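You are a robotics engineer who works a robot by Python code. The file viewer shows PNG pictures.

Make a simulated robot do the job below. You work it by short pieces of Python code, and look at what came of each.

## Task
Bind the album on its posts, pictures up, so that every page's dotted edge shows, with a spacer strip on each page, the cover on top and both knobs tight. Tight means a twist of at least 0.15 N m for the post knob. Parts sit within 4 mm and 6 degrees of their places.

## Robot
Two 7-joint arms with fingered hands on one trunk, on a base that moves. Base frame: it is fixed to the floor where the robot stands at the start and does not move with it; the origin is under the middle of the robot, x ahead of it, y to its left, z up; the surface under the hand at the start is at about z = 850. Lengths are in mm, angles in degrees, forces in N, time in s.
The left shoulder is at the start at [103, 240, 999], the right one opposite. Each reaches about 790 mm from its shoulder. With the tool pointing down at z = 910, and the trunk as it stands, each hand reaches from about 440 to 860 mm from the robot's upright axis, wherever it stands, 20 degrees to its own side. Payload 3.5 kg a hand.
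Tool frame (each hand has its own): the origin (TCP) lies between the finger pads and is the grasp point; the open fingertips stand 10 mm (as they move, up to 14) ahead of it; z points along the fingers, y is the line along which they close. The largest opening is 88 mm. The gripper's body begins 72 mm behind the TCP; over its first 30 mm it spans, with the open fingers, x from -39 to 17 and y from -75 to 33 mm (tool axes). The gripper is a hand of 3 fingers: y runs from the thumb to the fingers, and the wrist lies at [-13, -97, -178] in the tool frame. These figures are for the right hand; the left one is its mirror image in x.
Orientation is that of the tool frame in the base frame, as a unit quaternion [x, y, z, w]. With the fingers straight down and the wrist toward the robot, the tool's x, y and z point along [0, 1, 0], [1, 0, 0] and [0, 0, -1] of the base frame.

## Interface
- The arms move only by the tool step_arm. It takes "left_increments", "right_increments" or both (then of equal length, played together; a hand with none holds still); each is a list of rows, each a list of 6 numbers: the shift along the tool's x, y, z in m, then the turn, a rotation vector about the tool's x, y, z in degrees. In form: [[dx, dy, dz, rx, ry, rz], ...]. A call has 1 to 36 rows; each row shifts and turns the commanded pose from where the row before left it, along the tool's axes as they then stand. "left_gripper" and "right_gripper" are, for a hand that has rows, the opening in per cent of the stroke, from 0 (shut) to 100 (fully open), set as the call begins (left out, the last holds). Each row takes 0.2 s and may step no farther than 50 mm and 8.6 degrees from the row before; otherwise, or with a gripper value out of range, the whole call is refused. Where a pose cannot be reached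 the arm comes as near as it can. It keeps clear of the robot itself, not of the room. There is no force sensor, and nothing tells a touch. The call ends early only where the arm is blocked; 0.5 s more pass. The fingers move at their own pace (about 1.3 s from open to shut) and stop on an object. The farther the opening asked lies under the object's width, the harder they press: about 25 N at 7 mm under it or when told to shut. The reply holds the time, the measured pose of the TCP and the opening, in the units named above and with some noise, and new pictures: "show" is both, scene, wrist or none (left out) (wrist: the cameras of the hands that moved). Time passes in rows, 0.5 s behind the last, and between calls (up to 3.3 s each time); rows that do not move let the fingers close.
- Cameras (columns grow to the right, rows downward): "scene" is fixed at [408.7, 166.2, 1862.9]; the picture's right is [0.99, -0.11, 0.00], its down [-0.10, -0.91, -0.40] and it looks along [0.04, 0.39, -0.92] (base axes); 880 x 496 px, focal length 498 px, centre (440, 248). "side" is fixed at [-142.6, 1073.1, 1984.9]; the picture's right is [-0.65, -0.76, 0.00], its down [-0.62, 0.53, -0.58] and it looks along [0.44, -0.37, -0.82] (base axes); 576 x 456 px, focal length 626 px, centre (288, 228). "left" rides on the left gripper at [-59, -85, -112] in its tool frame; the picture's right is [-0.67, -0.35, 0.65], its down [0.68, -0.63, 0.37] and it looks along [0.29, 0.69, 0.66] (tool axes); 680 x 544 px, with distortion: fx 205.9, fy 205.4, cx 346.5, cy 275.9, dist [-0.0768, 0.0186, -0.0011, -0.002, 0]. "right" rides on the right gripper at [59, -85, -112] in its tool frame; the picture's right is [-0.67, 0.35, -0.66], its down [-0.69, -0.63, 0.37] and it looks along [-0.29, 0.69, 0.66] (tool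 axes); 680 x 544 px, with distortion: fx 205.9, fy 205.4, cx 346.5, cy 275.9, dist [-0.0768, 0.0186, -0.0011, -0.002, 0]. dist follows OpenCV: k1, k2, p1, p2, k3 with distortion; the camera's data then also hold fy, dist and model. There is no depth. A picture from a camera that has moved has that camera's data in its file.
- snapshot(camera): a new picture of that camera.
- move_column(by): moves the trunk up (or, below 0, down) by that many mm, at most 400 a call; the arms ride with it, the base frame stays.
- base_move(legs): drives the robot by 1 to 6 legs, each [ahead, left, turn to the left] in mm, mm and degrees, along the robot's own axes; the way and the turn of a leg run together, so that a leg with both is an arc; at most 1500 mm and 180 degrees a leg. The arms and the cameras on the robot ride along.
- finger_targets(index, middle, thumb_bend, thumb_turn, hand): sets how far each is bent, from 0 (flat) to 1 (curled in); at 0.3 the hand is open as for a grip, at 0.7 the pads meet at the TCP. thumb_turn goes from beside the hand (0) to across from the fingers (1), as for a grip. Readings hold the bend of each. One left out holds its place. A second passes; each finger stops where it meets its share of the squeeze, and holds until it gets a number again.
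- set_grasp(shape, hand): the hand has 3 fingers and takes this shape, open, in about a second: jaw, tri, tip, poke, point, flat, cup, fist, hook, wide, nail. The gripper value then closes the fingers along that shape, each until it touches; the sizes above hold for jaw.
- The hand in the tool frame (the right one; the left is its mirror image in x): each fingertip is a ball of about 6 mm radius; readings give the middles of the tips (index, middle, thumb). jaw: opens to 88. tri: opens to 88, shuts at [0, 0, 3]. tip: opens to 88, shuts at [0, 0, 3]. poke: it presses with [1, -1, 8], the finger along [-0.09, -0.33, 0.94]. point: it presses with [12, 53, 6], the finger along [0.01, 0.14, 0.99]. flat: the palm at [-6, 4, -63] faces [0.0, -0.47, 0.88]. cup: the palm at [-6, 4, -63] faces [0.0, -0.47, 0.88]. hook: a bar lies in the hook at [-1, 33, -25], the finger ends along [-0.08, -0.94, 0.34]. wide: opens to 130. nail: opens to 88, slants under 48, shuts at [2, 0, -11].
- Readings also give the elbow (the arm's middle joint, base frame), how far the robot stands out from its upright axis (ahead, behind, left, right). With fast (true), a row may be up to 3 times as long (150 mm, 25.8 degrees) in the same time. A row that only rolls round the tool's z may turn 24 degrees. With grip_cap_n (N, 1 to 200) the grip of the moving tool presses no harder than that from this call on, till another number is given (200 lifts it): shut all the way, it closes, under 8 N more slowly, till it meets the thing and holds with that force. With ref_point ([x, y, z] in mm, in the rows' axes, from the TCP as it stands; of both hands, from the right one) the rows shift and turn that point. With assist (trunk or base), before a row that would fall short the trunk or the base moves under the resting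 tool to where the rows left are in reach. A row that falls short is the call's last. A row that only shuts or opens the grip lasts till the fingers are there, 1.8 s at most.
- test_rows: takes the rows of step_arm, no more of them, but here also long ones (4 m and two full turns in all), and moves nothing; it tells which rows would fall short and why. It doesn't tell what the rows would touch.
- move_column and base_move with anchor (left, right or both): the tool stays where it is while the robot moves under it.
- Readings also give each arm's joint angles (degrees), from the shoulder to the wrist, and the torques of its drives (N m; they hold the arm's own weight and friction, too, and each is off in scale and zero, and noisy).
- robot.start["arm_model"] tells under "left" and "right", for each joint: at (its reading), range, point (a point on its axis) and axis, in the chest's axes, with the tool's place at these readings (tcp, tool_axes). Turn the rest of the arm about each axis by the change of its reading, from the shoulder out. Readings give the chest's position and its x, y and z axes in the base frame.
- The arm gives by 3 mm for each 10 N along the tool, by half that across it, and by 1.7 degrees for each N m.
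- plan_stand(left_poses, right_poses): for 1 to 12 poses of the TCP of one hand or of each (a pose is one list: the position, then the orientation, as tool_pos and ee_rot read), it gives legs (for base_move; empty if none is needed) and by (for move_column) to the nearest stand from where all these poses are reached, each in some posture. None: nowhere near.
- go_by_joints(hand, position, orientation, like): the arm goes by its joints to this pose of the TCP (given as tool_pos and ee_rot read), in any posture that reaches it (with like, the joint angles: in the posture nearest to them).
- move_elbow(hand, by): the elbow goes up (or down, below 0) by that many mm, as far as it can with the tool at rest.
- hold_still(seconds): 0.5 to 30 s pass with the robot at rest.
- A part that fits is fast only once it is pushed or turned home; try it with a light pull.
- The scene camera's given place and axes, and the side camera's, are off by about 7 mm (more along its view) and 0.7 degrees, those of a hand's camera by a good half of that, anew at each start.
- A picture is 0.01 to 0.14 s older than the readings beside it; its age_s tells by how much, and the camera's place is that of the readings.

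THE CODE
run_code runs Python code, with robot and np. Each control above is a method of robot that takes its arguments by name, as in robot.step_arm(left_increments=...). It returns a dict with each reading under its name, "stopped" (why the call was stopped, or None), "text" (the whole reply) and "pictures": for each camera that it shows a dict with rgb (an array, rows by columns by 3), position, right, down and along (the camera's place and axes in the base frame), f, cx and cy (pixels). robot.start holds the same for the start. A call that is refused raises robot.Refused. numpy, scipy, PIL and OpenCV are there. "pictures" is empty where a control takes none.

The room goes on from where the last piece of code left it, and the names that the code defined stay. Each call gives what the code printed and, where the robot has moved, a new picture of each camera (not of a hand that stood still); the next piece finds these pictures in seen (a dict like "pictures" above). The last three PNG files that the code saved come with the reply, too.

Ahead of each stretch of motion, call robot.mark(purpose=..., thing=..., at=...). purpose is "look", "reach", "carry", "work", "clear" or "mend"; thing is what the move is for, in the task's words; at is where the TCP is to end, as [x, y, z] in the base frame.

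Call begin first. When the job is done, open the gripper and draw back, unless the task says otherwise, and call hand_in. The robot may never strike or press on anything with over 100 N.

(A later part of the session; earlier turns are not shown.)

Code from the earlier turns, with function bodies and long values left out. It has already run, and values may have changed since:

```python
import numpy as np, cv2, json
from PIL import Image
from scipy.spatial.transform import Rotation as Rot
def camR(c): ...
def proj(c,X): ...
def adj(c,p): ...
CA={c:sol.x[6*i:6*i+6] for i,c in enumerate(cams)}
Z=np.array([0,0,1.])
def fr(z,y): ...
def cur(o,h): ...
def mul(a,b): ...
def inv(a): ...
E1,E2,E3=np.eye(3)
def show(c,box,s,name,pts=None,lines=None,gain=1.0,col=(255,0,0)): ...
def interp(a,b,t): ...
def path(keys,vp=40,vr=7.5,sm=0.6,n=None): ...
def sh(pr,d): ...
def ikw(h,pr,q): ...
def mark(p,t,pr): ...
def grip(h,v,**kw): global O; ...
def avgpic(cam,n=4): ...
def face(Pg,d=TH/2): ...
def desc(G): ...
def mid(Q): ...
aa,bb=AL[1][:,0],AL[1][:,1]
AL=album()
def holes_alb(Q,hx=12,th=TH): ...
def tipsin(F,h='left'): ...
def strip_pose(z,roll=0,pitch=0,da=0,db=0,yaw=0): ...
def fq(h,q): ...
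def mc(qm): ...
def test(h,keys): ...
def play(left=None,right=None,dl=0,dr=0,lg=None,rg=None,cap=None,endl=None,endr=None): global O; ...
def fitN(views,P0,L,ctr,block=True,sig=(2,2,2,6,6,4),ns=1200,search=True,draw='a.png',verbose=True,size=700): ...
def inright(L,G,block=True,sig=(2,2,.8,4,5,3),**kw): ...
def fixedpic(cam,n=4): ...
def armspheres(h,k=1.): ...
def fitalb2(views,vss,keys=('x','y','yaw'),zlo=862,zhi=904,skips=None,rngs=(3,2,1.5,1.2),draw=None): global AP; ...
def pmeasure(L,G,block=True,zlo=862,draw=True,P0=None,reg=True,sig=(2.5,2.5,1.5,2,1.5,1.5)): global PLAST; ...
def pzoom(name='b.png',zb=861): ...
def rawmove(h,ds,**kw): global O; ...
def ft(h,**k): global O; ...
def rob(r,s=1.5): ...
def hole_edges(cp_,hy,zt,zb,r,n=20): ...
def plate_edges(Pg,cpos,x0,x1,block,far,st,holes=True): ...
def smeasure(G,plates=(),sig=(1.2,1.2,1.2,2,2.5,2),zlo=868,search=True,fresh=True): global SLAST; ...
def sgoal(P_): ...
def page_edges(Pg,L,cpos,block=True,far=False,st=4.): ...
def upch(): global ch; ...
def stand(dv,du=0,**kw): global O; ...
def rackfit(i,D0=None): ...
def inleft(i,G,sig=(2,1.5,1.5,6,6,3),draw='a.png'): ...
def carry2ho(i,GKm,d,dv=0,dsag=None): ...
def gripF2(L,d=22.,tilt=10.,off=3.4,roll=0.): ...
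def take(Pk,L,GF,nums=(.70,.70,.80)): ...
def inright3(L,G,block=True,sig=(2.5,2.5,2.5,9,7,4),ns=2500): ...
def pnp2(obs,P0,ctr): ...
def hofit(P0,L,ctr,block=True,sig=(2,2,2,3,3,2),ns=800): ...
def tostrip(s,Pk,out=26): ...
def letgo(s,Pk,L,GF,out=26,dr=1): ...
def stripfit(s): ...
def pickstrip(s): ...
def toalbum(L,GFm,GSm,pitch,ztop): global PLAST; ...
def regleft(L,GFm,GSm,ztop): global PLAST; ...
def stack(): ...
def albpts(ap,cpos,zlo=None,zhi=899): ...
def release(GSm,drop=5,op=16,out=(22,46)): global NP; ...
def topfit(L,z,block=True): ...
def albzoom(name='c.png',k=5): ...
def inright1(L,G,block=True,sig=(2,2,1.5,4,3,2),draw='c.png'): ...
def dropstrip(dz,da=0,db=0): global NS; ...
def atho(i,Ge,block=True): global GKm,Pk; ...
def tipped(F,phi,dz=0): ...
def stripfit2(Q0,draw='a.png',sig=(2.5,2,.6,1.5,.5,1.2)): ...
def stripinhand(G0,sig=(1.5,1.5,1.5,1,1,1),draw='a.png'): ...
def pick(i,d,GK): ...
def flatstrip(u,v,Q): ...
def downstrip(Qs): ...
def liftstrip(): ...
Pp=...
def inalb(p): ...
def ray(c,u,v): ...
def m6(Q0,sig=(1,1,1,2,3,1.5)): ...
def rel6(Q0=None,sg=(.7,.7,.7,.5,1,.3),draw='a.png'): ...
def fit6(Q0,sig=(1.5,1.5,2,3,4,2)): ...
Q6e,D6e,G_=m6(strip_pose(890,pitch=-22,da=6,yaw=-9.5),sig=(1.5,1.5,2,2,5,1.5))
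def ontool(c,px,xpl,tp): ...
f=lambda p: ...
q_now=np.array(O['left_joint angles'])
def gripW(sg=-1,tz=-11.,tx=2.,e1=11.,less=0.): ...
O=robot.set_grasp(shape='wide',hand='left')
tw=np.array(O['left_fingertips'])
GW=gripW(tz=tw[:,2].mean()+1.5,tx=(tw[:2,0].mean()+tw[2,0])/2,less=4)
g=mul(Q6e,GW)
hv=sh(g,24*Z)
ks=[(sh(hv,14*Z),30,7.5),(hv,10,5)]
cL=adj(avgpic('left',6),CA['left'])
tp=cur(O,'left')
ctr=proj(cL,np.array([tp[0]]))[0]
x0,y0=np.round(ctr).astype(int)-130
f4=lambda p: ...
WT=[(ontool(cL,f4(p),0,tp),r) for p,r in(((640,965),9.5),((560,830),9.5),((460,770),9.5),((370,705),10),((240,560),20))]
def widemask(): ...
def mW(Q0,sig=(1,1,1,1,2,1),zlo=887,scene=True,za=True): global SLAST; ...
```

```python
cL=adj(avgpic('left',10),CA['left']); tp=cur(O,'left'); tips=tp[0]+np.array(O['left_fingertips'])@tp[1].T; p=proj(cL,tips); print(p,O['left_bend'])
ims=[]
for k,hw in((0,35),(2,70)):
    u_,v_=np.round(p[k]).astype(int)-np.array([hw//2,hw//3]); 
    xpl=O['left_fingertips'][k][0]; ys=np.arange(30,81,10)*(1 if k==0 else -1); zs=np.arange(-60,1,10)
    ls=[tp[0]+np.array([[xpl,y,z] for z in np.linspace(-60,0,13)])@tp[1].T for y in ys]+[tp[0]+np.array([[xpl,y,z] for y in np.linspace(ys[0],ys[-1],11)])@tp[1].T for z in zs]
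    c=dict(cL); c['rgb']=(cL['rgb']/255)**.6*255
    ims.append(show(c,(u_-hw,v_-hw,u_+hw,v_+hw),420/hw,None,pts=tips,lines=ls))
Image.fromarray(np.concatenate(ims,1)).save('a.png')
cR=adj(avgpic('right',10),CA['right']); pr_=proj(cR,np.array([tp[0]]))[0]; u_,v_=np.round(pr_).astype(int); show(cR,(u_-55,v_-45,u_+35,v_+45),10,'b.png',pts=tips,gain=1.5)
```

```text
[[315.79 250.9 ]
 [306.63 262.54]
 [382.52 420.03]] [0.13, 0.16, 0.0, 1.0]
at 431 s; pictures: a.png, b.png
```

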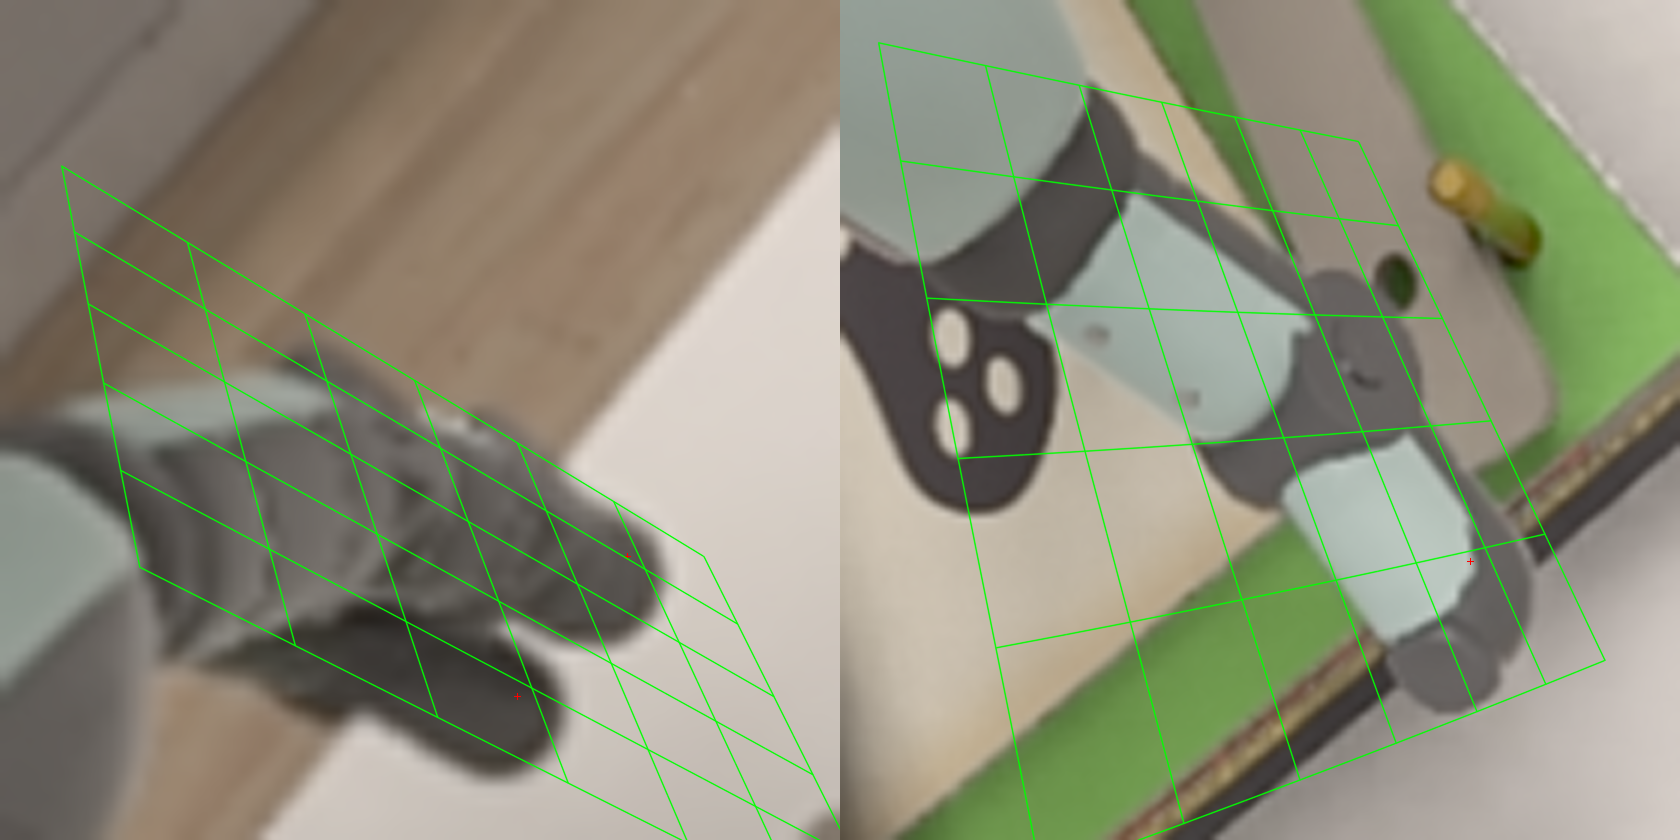

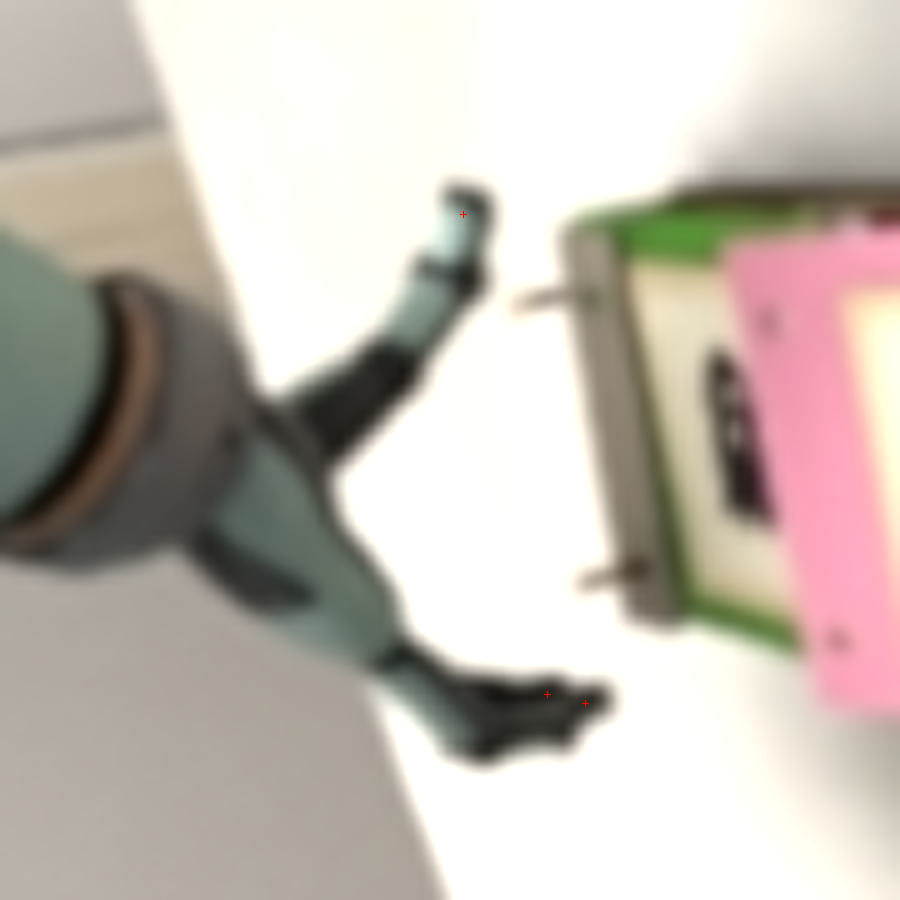

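```python
grip('left',85)
tp=cur(O,'left'); tips=tp[0]+np.array(O['left_fingertips'])@tp[1].T
cR=adj(avgpic('right',10),CA['right']); pr_=proj(cR,np.array([tp[0]]))[0]; u_,v_=np.round(pr_).astype(int); i1=show(cR,(u_-55,v_-45,u_+35,v_+45),9,None,pts=tips,gain=1.3)
cL=adj(avgpic('left',8),CA['left']); p=proj(cL,tips); hw=70; u_,v_=np.round(p[2]).astype(int)-np.array([hw//2,hw//3]); ys=-np.arange(30,81,10); zs=np.arange(-60,1,10)
ls=[tp[0]+np.array([[0,y,z] for z in np.linspace(-60,0,13)])@tp[1].T for y in ys]+[tp[0]+np.array([[0,y,z] for y in np.linspace(ys[0],ys[-1],11)])@tp[1].T for z in zs]
i2=show(cL,(u_-hw,v_-hw,u_+hw,v_+hw),810/140,None,pts=tips,lines=ls,gain=1.3); Image.fromarray(np.concatenate([i1[:808],i2[:808]],1)).save('a.png')
```

```text
t=433.0 None [590.9  660.01 906.3 ] open 110.2 [[-5.3, 61.0, -5.0], [8.3, 62.1, -2.8], [-0.1, -60.9, -5.1]] [0.22, 0.22, 0.0, 1.0]
at 433 s; pictures: scene, left, side, a.png
```

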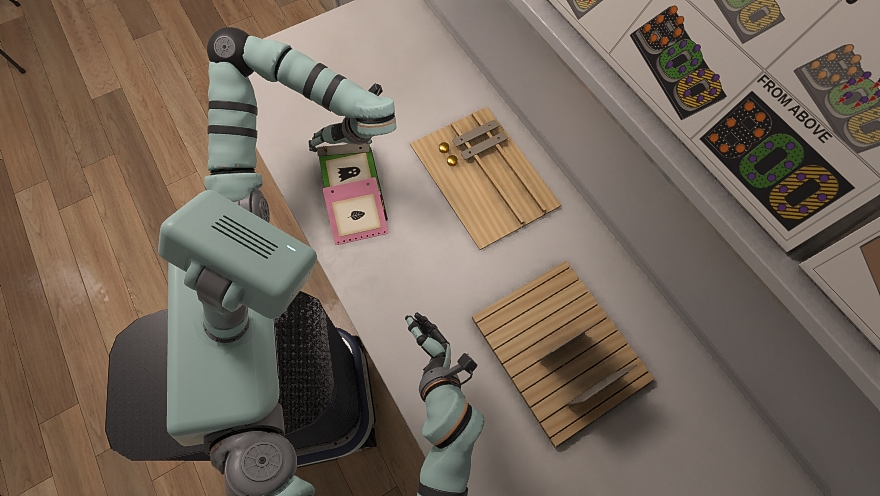

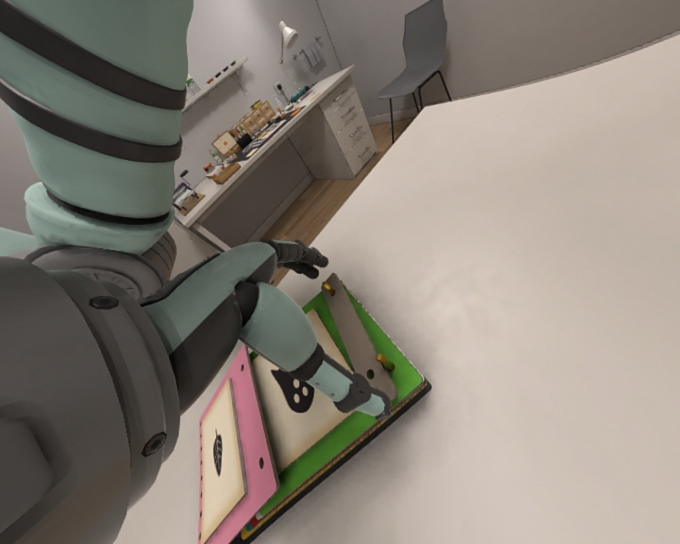

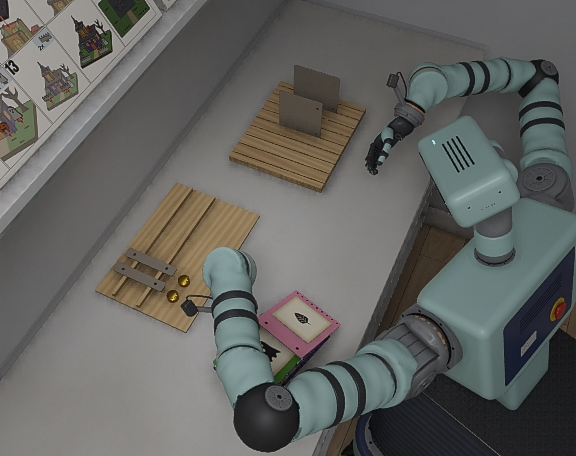

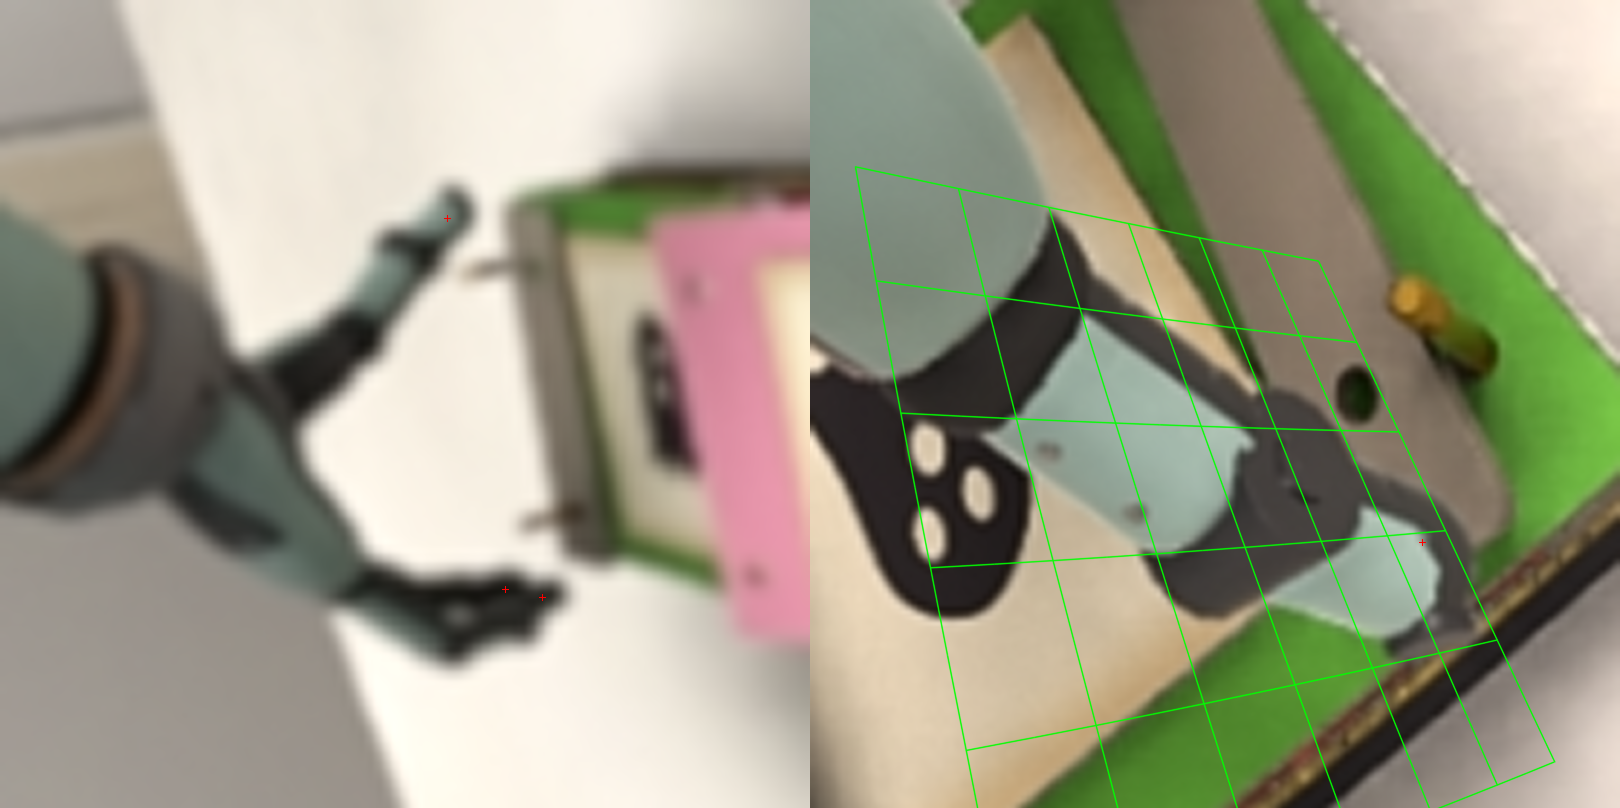

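```python
pf=np.array([1.9,68.5,-10.4]); pt=np.array([-.2,-62.6,-5.8])
R0=Rot.from_euler('y',-3,degrees=True).as_matrix()@fr(-E3,-E2); d=R0@(pt-pf); ang=np.arctan2(d[2],d[1]); R1=Rot.from_euler('x',-ang).as_matrix()@R0
GW=(np.array([11.3,-65.8,-2.2])-R1@pf,R1); print(desc(GW),(GW[0]+R1@pt).round(1),[(GW[0]+R1@np.array(t_)).round(1).tolist() for t_ in ([-5.6,70.4,-11.7],[9.1,70,-11.1],[-.5,-70.7,-12.9])])
g=mul(inv(SLAST['D']),mul(Q6e,GW)); ks=[(sh(g,10*Z),8,4),(sh(g,2.5*Z),5,3)]
grip('left',100)
if test('left',ks+[g]): play(left=ks)
Q6f=mW(Q6e,sig=(.6,.6,.6,.5,.6,.4)); print('vs Q6e',tipsin(mul(inv(SLAST['D']),Q6e)),O['left_fingertips'])
```

```text
pos [  9.9   3.  -10.2] z_tool [ 0.05  0.04 -1.  ] y_tool [ 0.   -1.   -0.04] [ 9.4 65.4 -2.2] [[3.7, -67.7, -1.4], [18.5, -67.3, -1.2], [8.8, 73.2, 5.2]]
t=433.7 None [590.9  660.01 906.3 ] open 129.9 [[-4.8, 70.1, -12.4], [9.4, 70.7, -11.4], [-0.2, -71.3, -13.2]] [0.13, 0.15, 0.0, 1.0]
left every row is in reach
t=435.0 left rows 5/5 err [ 0.6 -0.8 -1.3] [-0.2  0.1 -0. ] open 129.9 q [11, 120, 7, 124, -116, 141, -18]
  alb 2:47/+0.02 4:5/-0.01 5:3/+0.07 6:5/+0.11 7:6/-0.12 8:5/-0.04 9:9/+0.15 cam [-0.53 -0.53 -1.25 -0.13  0.12  0.03]
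  alb 2:60/+0.00 cam [-0.  0. -0. -0. -0. -0.]
  album shift [-0.31  0.05] yaw -0.03
cam shift [0.09 0.26 1.43]
  search [147, 146, 146, 146, 146] [-0.2  0.1 -0.1  0.5 -0.8 -0.2]
  page 1:8/+0.15 2:32/+0.33 3:34/+0.08 4:12/+0.15 5:7/+0.12 6:4/+0.18 8:43/+0.02
  page 9:19/+0.47
[[-0.41, 0.11, 888.32], [12.34, -0.95, 890.8]] -20.3 -1.8
pos [10.   2.8 -7.5] z_tool [ 0.07  0.02 -1.  ] y_tool [-0.   -1.   -0.02] [[4.0, -67.5, 3.1], [18.3, -68.2, 3.1], [9.2, 73.8, 7.0]]
vs Q6e [[4.4, -67.2, 2.7], [18.6, -67.8, 2.4], [9.0, 74.1, 7.9]] [[-4.8, 70.1, -12.4], [9.4, 70.7, -11.4], [-0.2, -71.3, -13.2]]
at 435 s; pictures: scene, left, side, b.png, a.png
```

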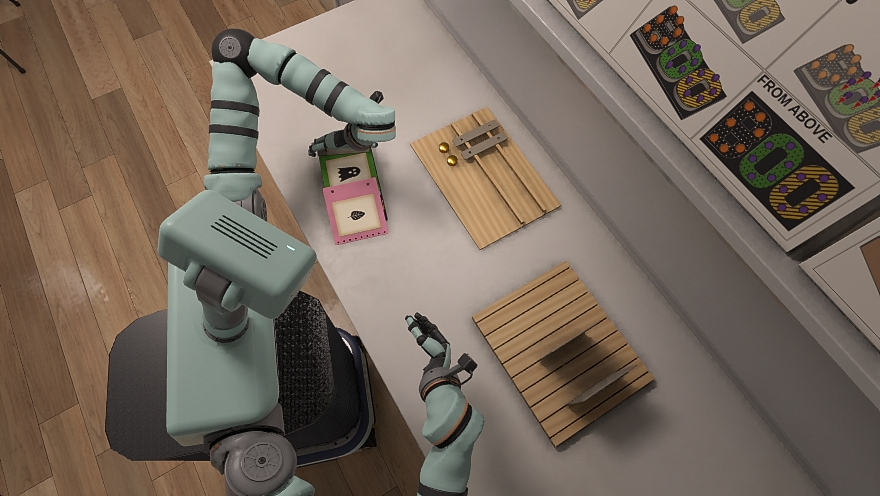

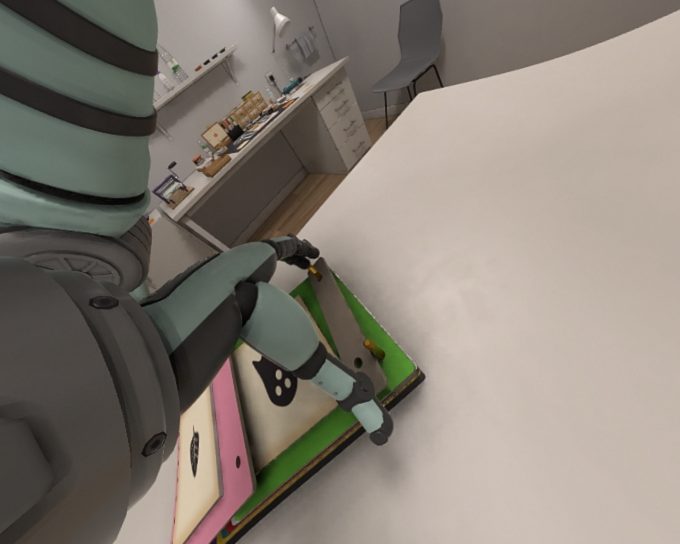

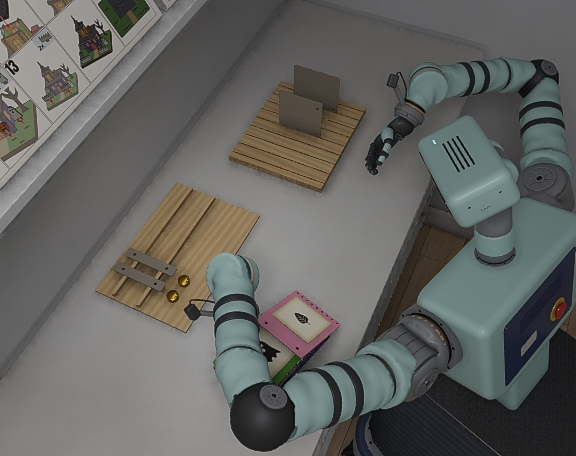

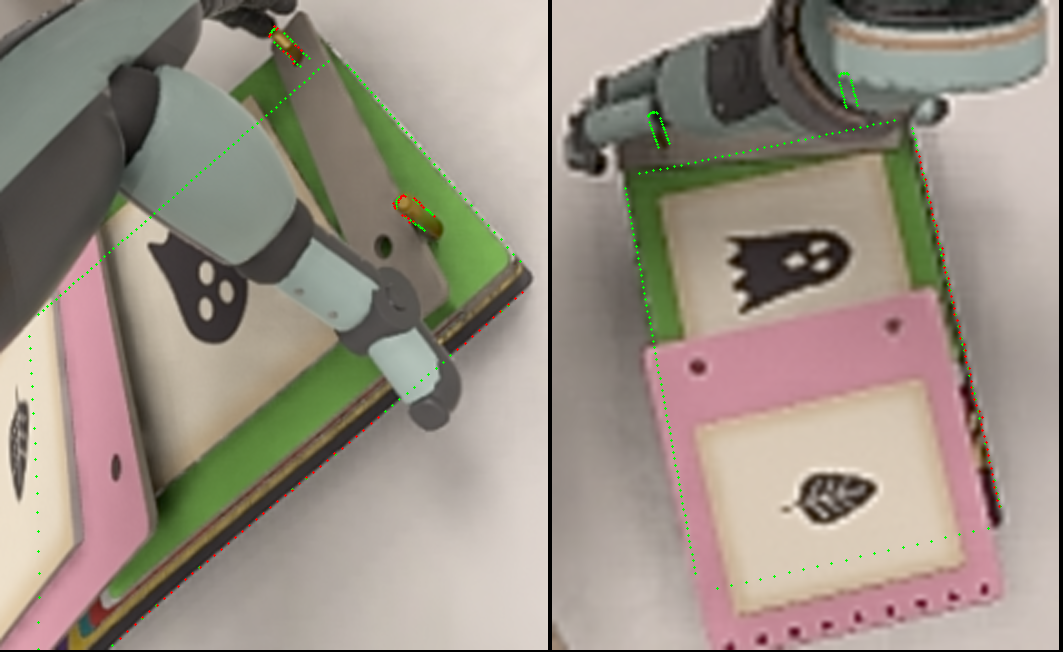

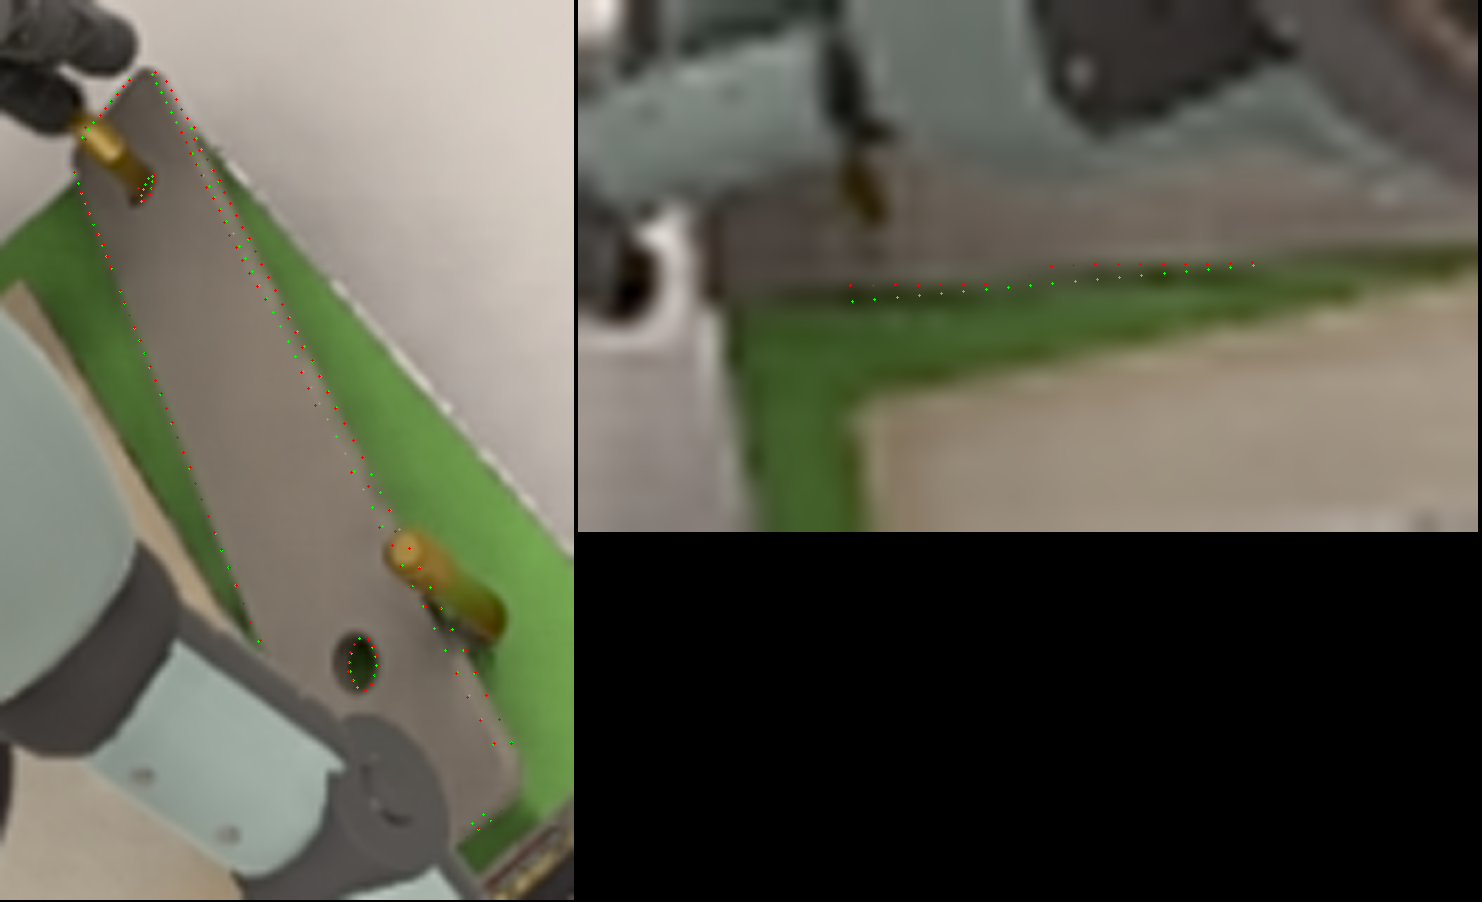

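```python
n_=Q6e[1][:,2]; e_=Q6e[1][:,0]
rawmove('left',[-2*n_+.4*e_,-1.8*n_])
Q6f=mW(Q6e,sig=(.6,.6,.6,.5,.6,.4),scene=False); print('vs Q6e',tipsin(mul(inv(SLAST['D']),Q6e)),O['left_fingertips'])
```

```text
t=436.0 None moved [-0.2 -0.2 -3.6]
  alb 2:45/+0.02 4:4/+0.17 5:4/+0.33 6:4/-0.25 7:6/+0.12 8:9/-0.07 9:9/+0.59 cam [-0.23 -0.15 -0.75 -0.17  0.23 -0.06]
  alb 2:59/+0.01 cam [-0.  0. -0. -0. -0. -0.]
  album shift [-0.07  0.1 ] yaw -0.06
cam shift [0.09 0.3  0.73]
  search [129, 129, 128, 128, 128] [-0.3  0.3 -0.2  0.7 -0.1 -0.4]
  page 1:1/+0.34 2:31/+0.18 3:34/+0.04 4:12/+0.15 5:6/+0.20 6:2/+0.00 8:43/-0.01
[[-0.3, -0.15, 888.02], [12.6, -1.22, 889.92]] -20.2 -1.4
pos [ 10.8   2.9 -11.4] z_tool [ 0.07  0.03 -1.  ] y_tool [ 0.   -1.   -0.03] [[5.3, -67.5, -1.2], [19.5, -68.1, -1.3], [9.6, 73.8, 3.7]]
vs Q6e [[5.6, -67.3, -1.8], [19.8, -67.9, -2.0], [10.1, 74.0, 3.7]] [[-4.8, 70.1, -12.4], [9.4, 70.7, -11.4], [-0.2, -71.3, -13.2]]
at 436 s; pictures: scene, left, side, b.png, a.png
```

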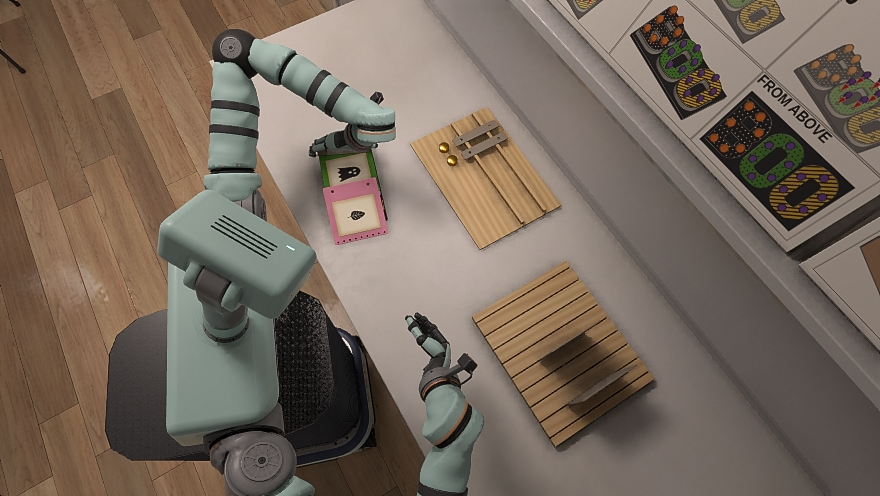

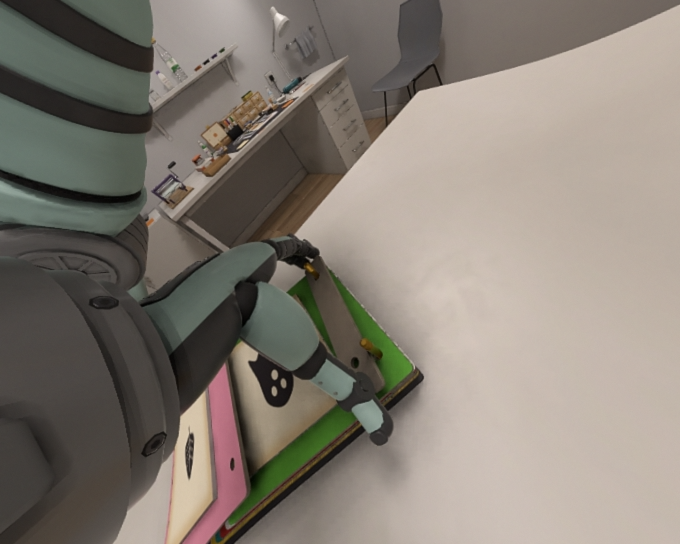

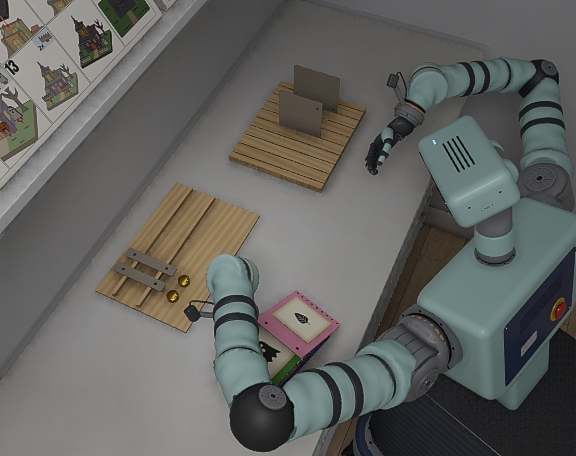

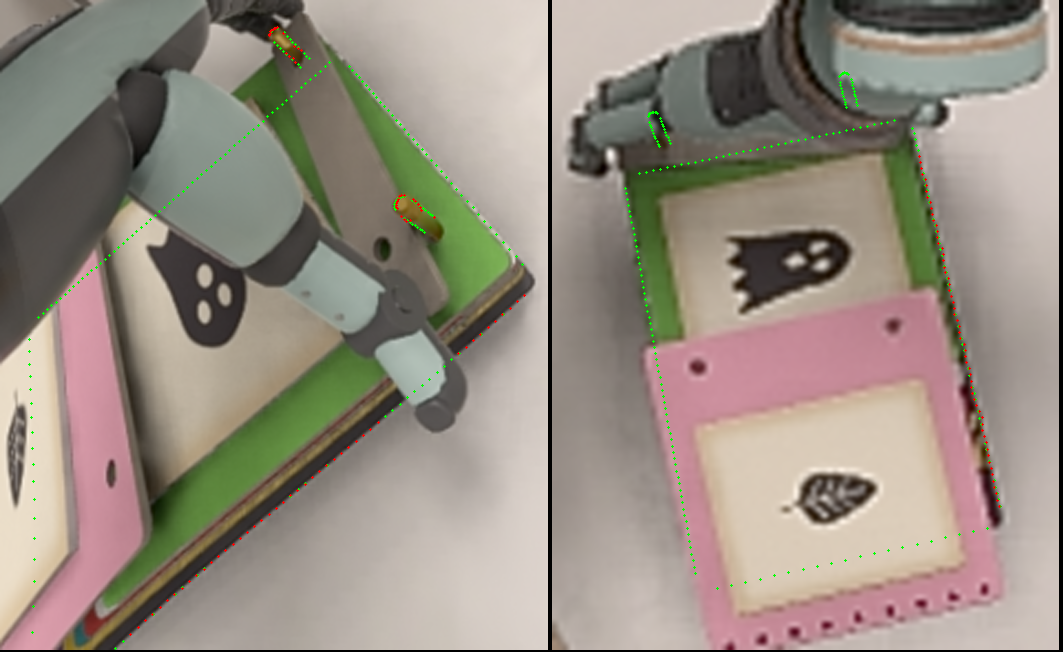

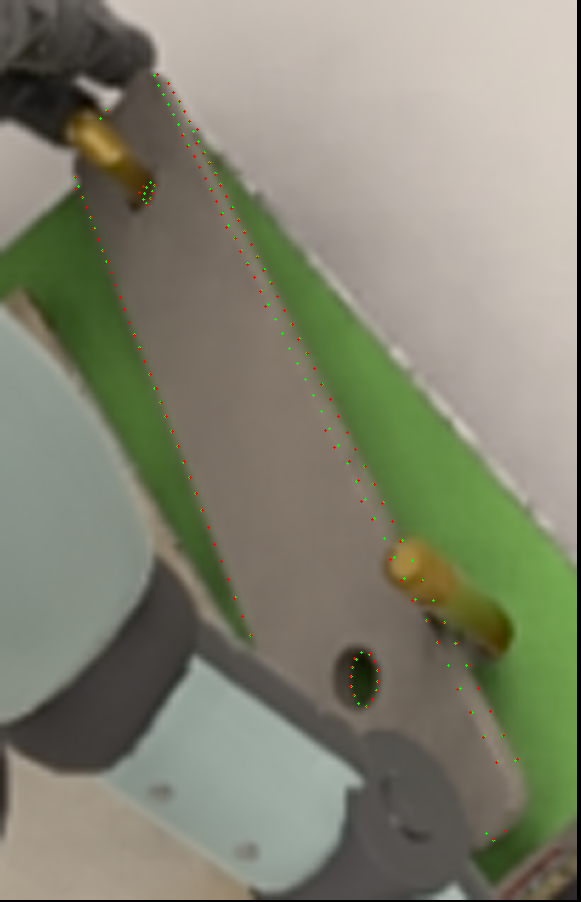

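```python
grip('left',0,grip_cap_n=7)
Q6g=mW(Q6f,sig=(1,1,1,1,3,.8),scene=False)
```

```text
t=437.0 None [594.5  657.34 881.3 ] open 123.9 [[-4.8, 70.1, -12.4], [8.7, 68.5, -8.9], [0.3, -64.2, -7.2]] [0.14, 0.18, 0.04, 1.0]
  alb 2:48/+0.03 4:4/-0.08 5:7/-0.33 6:5/+0.11 7:7/+0.07 8:8/-0.11 9:9/+0.36 cam [-0.22 -0.38 -0.78 -0.29  0.2  -0.02]
  alb 2:60/+0.03 cam [-0.  0. -0. -0. -0.  0.]
  album shift [0.09 0.23] yaw -0.06
cam shift [-0.06  0.2   0.87]
  search [92, 91, 91, 91, 90] [ -0.5   2.1  -1.1   0.5 -11.5  -0.4]
  page 1:4/+0.04 2:43/+0.01 3:32/+0.17 4:7/+0.15 5:11/-0.06 8:43/+0.26
[[0.24, 0.73, 884.9], [14.23, -0.5, 885.03]] 7.3 -0.1
pos [ 6.7  2.2 -5.6] z_tool [-0.4   0.04 -0.91] y_tool [ 0.   -1.   -0.05] [[7.4, -68.5, 4.1], [18.3, -66.4, -4.4], [9.8, 66.0, 4.0]]
at 437 s; pictures: scene, left, side, b.png, a.png
```

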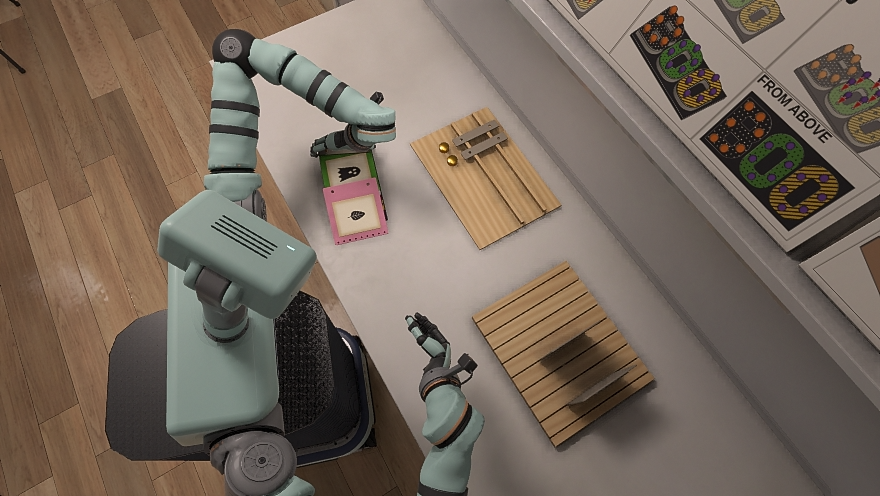

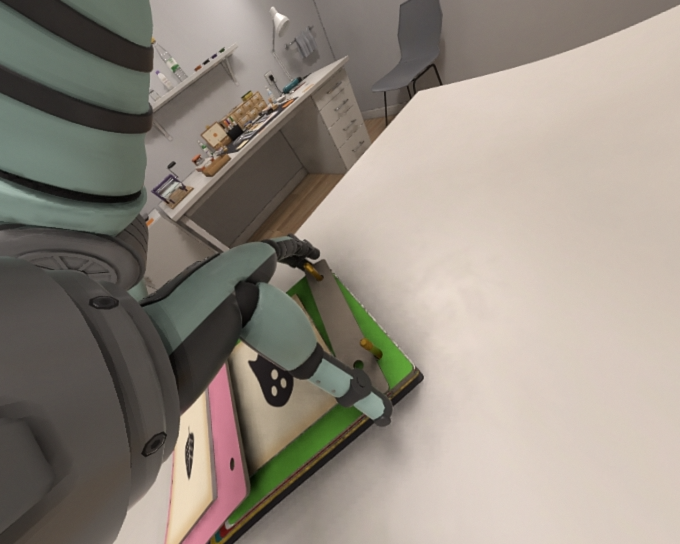

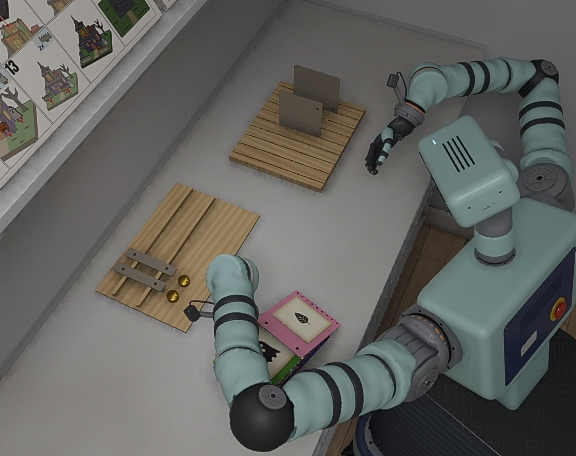

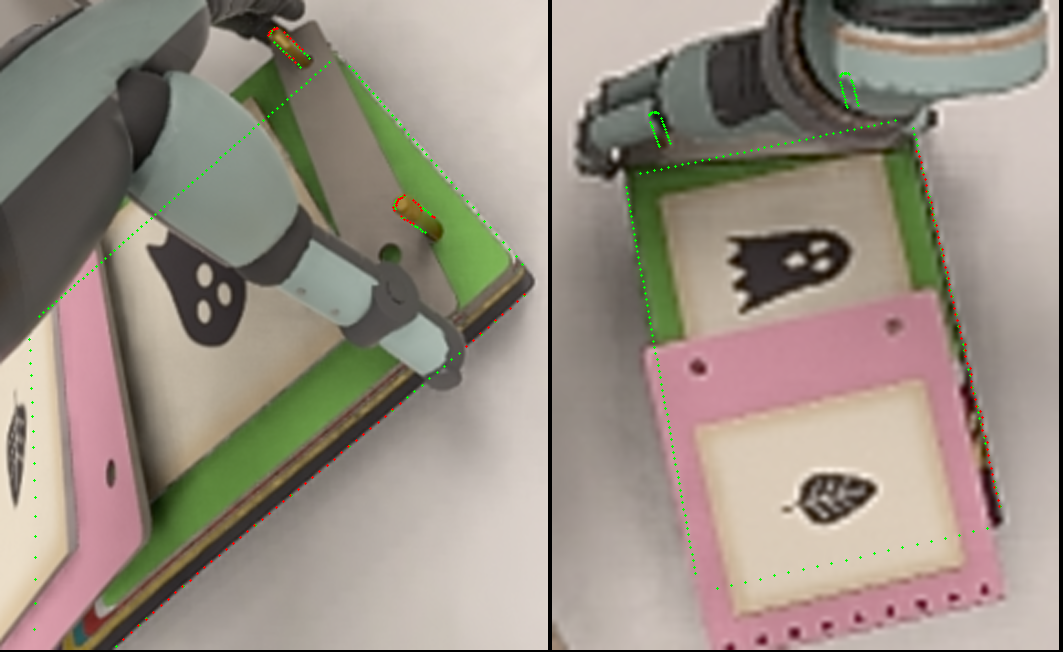

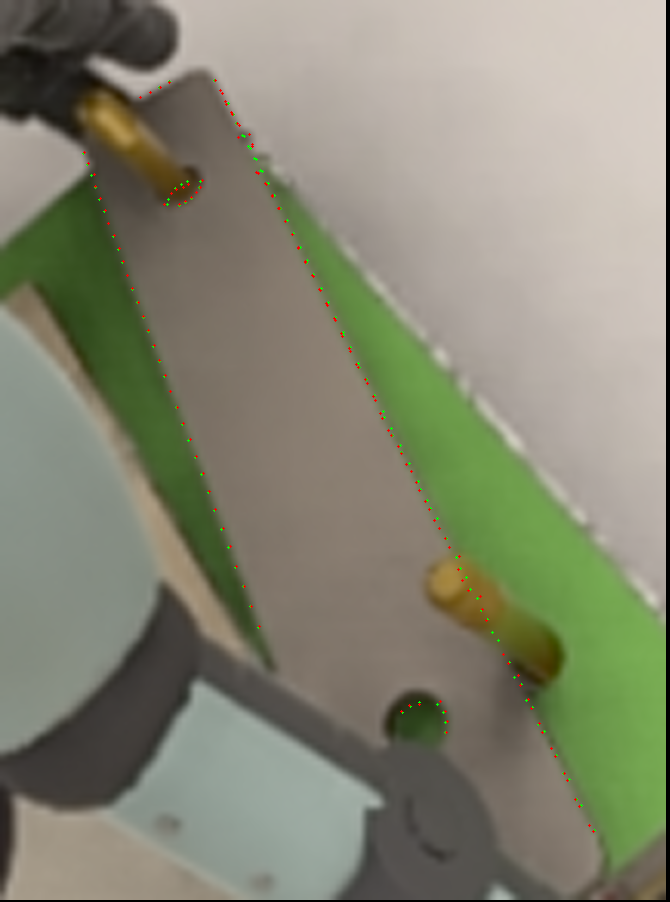

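```python
r_=robot.snapshot(camera='left'); print({k:v for k,v in r_.items() if k.startswith('left') or k=='t'})
grip('left',100)
Q6g=mW(Q6g,sig=(1,1,1,1,3,.8),scene=False)
print([inalb(Q6g[0]+Q6g[1]@np.array([x,y,0])) for x,y in((0,-60),(24,-60),(24,60),(0,60))])
```

```text
{}
t=437.6 None [594.37 657.29 881.4 ] open 129.8 [[-4.6, 70.3, -13.4], [9.5, 70.6, -11.9], [-0.2, -71.2, -13.0]] [0.13, 0.15, 0.0, 1.0]
  alb 2:45/-0.01 4:5/+0.10 5:9/-0.30 6:10/+0.05 7:10/+0.12 8:8/+0.02 9:9/-0.09 cam [ 0.69  0.68 -0.84  0.05 -0.11 -0.02]
  alb 2:60/+0.01 cam [-0.01  0.   -0.   -0.   -0.   -0.  ]
  album shift [ 0.11 -0.12] yaw 0.04
cam shift [-0.04  1.28 -0.01]
  search [142, 141, 141, 141, 141] [ 0.2 -0.9 -0.4  0.8 -1.5  0.2]
  page 0:2/-0.17 1:6/+0.14 2:45/+0.11 3:33/+0.16 4:15/-0.15 5:11/-0.13 6:2/+0.78 8:43/+0.20
[[0.57, -0.1, 883.99], [14.48, -1.33, 882.98]] 9.6 0.7
pos [ 6.4  3.1 -4. ] z_tool [-0.44  0.05 -0.9 ] y_tool [-0.   -1.   -0.06] [[7.9, -67.9, 6.2], [19.9, -67.8, -1.4], [12.1, 73.5, 11.8]]
[[-15.0, -57.6, 885.2], [8.3, -61.7, 889.2], [29.1, 56.5, 887.7], [5.8, 60.5, 883.7]]
at 438 s; pictures: scene, left, side, b.png, a.png
```

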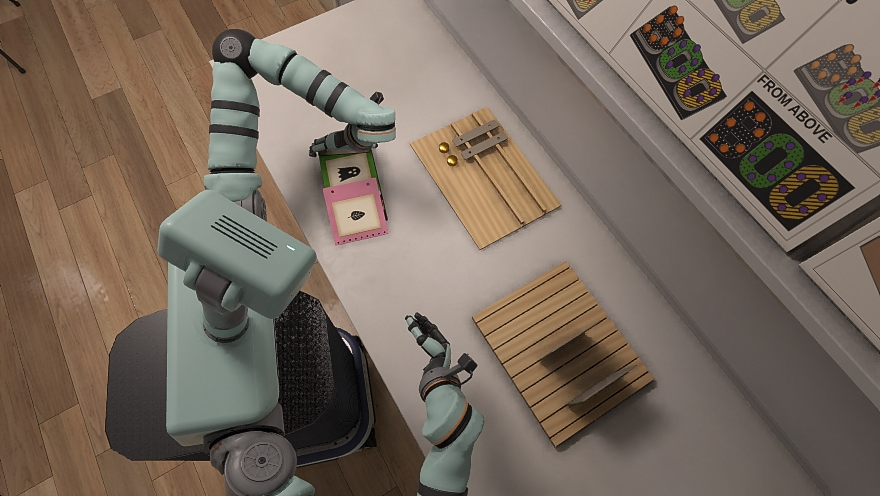

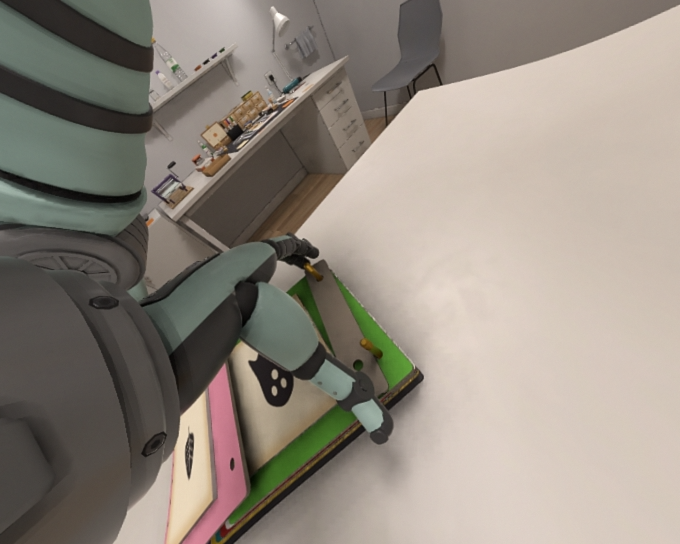

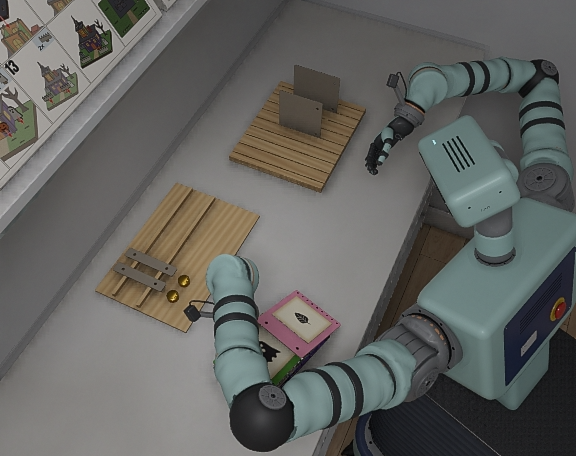

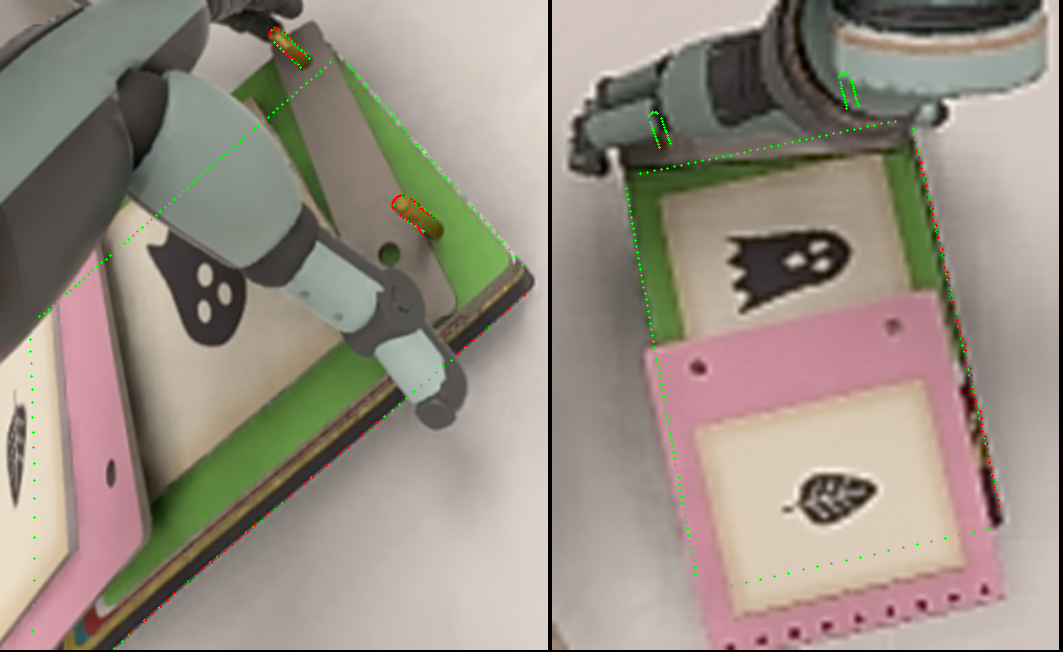

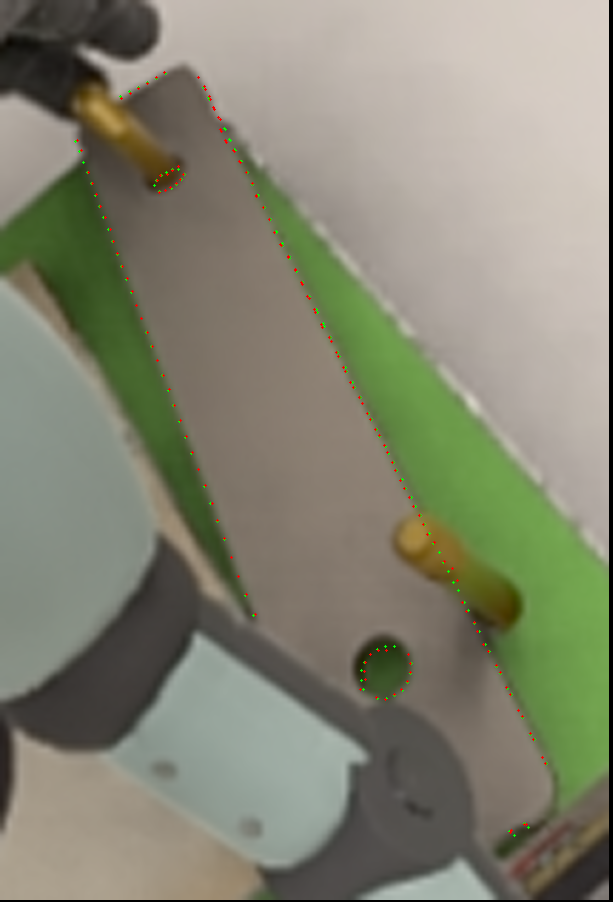

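```python
Q6h=strip_pose(885.4,pitch=5,da=7.3,db=-.5,yaw=-10.1); print(holes_alb(Q6h))
pf=np.array([1.9,68.6,-10.4]); pt=np.array([-.1,-62.9,-6.3])
def gripW2(tilt,ef=12.5,hf=.5,ht=.3):
    R0=Rot.from_euler('y',-tilt,degrees=True).as_matrix()@fr(-E3,-E2); d=R0@(pt-pf); ang=np.arctan2(d[2],d[1])-np.arctan2(ht-hf,131.5); R1=Rot.from_euler('x',-ang).as_matrix()@R0
    return np.array([ef,-65.9,hf])-R1@pf,R1
GW=gripW2(1.); print([(GW[0]+GW[1]@np.array(t_)).round(1).tolist() for t_ in ([-4.8,68.6,-11.3],[8.7,68.5,-9.3],pt)])
Dm=(.7*bb+.4*Z,np.eye(3)); g=mul(inv(Dm),mul(Q6h,GW)); print((AL[1].T@g[1][:,2]).round(2))
a=cur(O,'left'); ks=[(sh(interp(a,g,.5),2.5*Z),6,4.5),(sh(g,.6*Z),5,4.5)]
if test('left',ks+[sh(g,26*Z),mul(strip_pose(911),GW),mul(strip_pose(885),GW)]): play(left=ks)
def mW2(Q0,sig=(1,1,.15,.4,1,.8)):
    Q=mW(Q0,sig=sig,scene=False); print('fk tips',tipsin(mul(inv(Dm),Q0)),O['left_fingertips']); return Q
Q6i=mW2(Q6h)
```

```text
(array([[  0.29,   0.12, 885.4 ],
       [ 14.31,  -1.12, 885.4 ]]), np.float64(5.000000000000001), np.float64(-0.0))
[[5.8, -65.9, 1.3], [19.3, -65.8, -0.5], [10.6, 65.7, 0.3]]
[ 0.11  0.01 -0.99]
left every row is in reach
t=440.0 left rows 7/7 err [1.3 2.7 1.7] [ 0.4 -0.   0.2] open 129.8 q [32, 122, -20, 117, -97, 130, -34]
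  alb 2:51/-0.00 4:9/-0.08 5:9/-0.09 6:9/-0.03 7:8/-0.18 8:9/-0.15 9:9/+0.24 cam [ 0.05  0.18 -0.86 -0.07  0.13  0.05]
  alb 2:62/+0.03 cam [-0.  0. -0. -0. -0. -0.]
  album shift [ 0.3  -0.04] yaw 0.07
cam shift [-0.07  0.73  0.48]
  search [123, 123, 123, 123, 123] [ 0.4  0.2 -0.   0.8 -0.4 -0.3]
  page 0:1/+0.35 1:9/+0.15 2:34/-0.00 3:33/+0.11 4:9/+0.03 5:9/+0.02 6:2/+0.13 8:40/+0.05
[[-0.02, 0.8, 884.5], [14.0, -0.45, 885.98]] 4.9 -1.1
pos [ 8.   2.5 -5.4] z_tool [ 0.02  0.02 -1.  ] y_tool [-0.   -1.   -0.02] [[3.0, -68.1, 6.4], [16.7, -68.7, 5.3], [7.8, 73.4, 9.0]]
fk tips [[3.0, -67.9, 5.4], [16.7, -68.5, 4.2], [7.8, 73.6, 10.2]] [[-4.6, 70.3, -13.4], [9.1, 70.9, -12.0], [-0.2, -71.2, -13.0]]
at 440 s; pictures: scene, left, side, b.png, a.png
```

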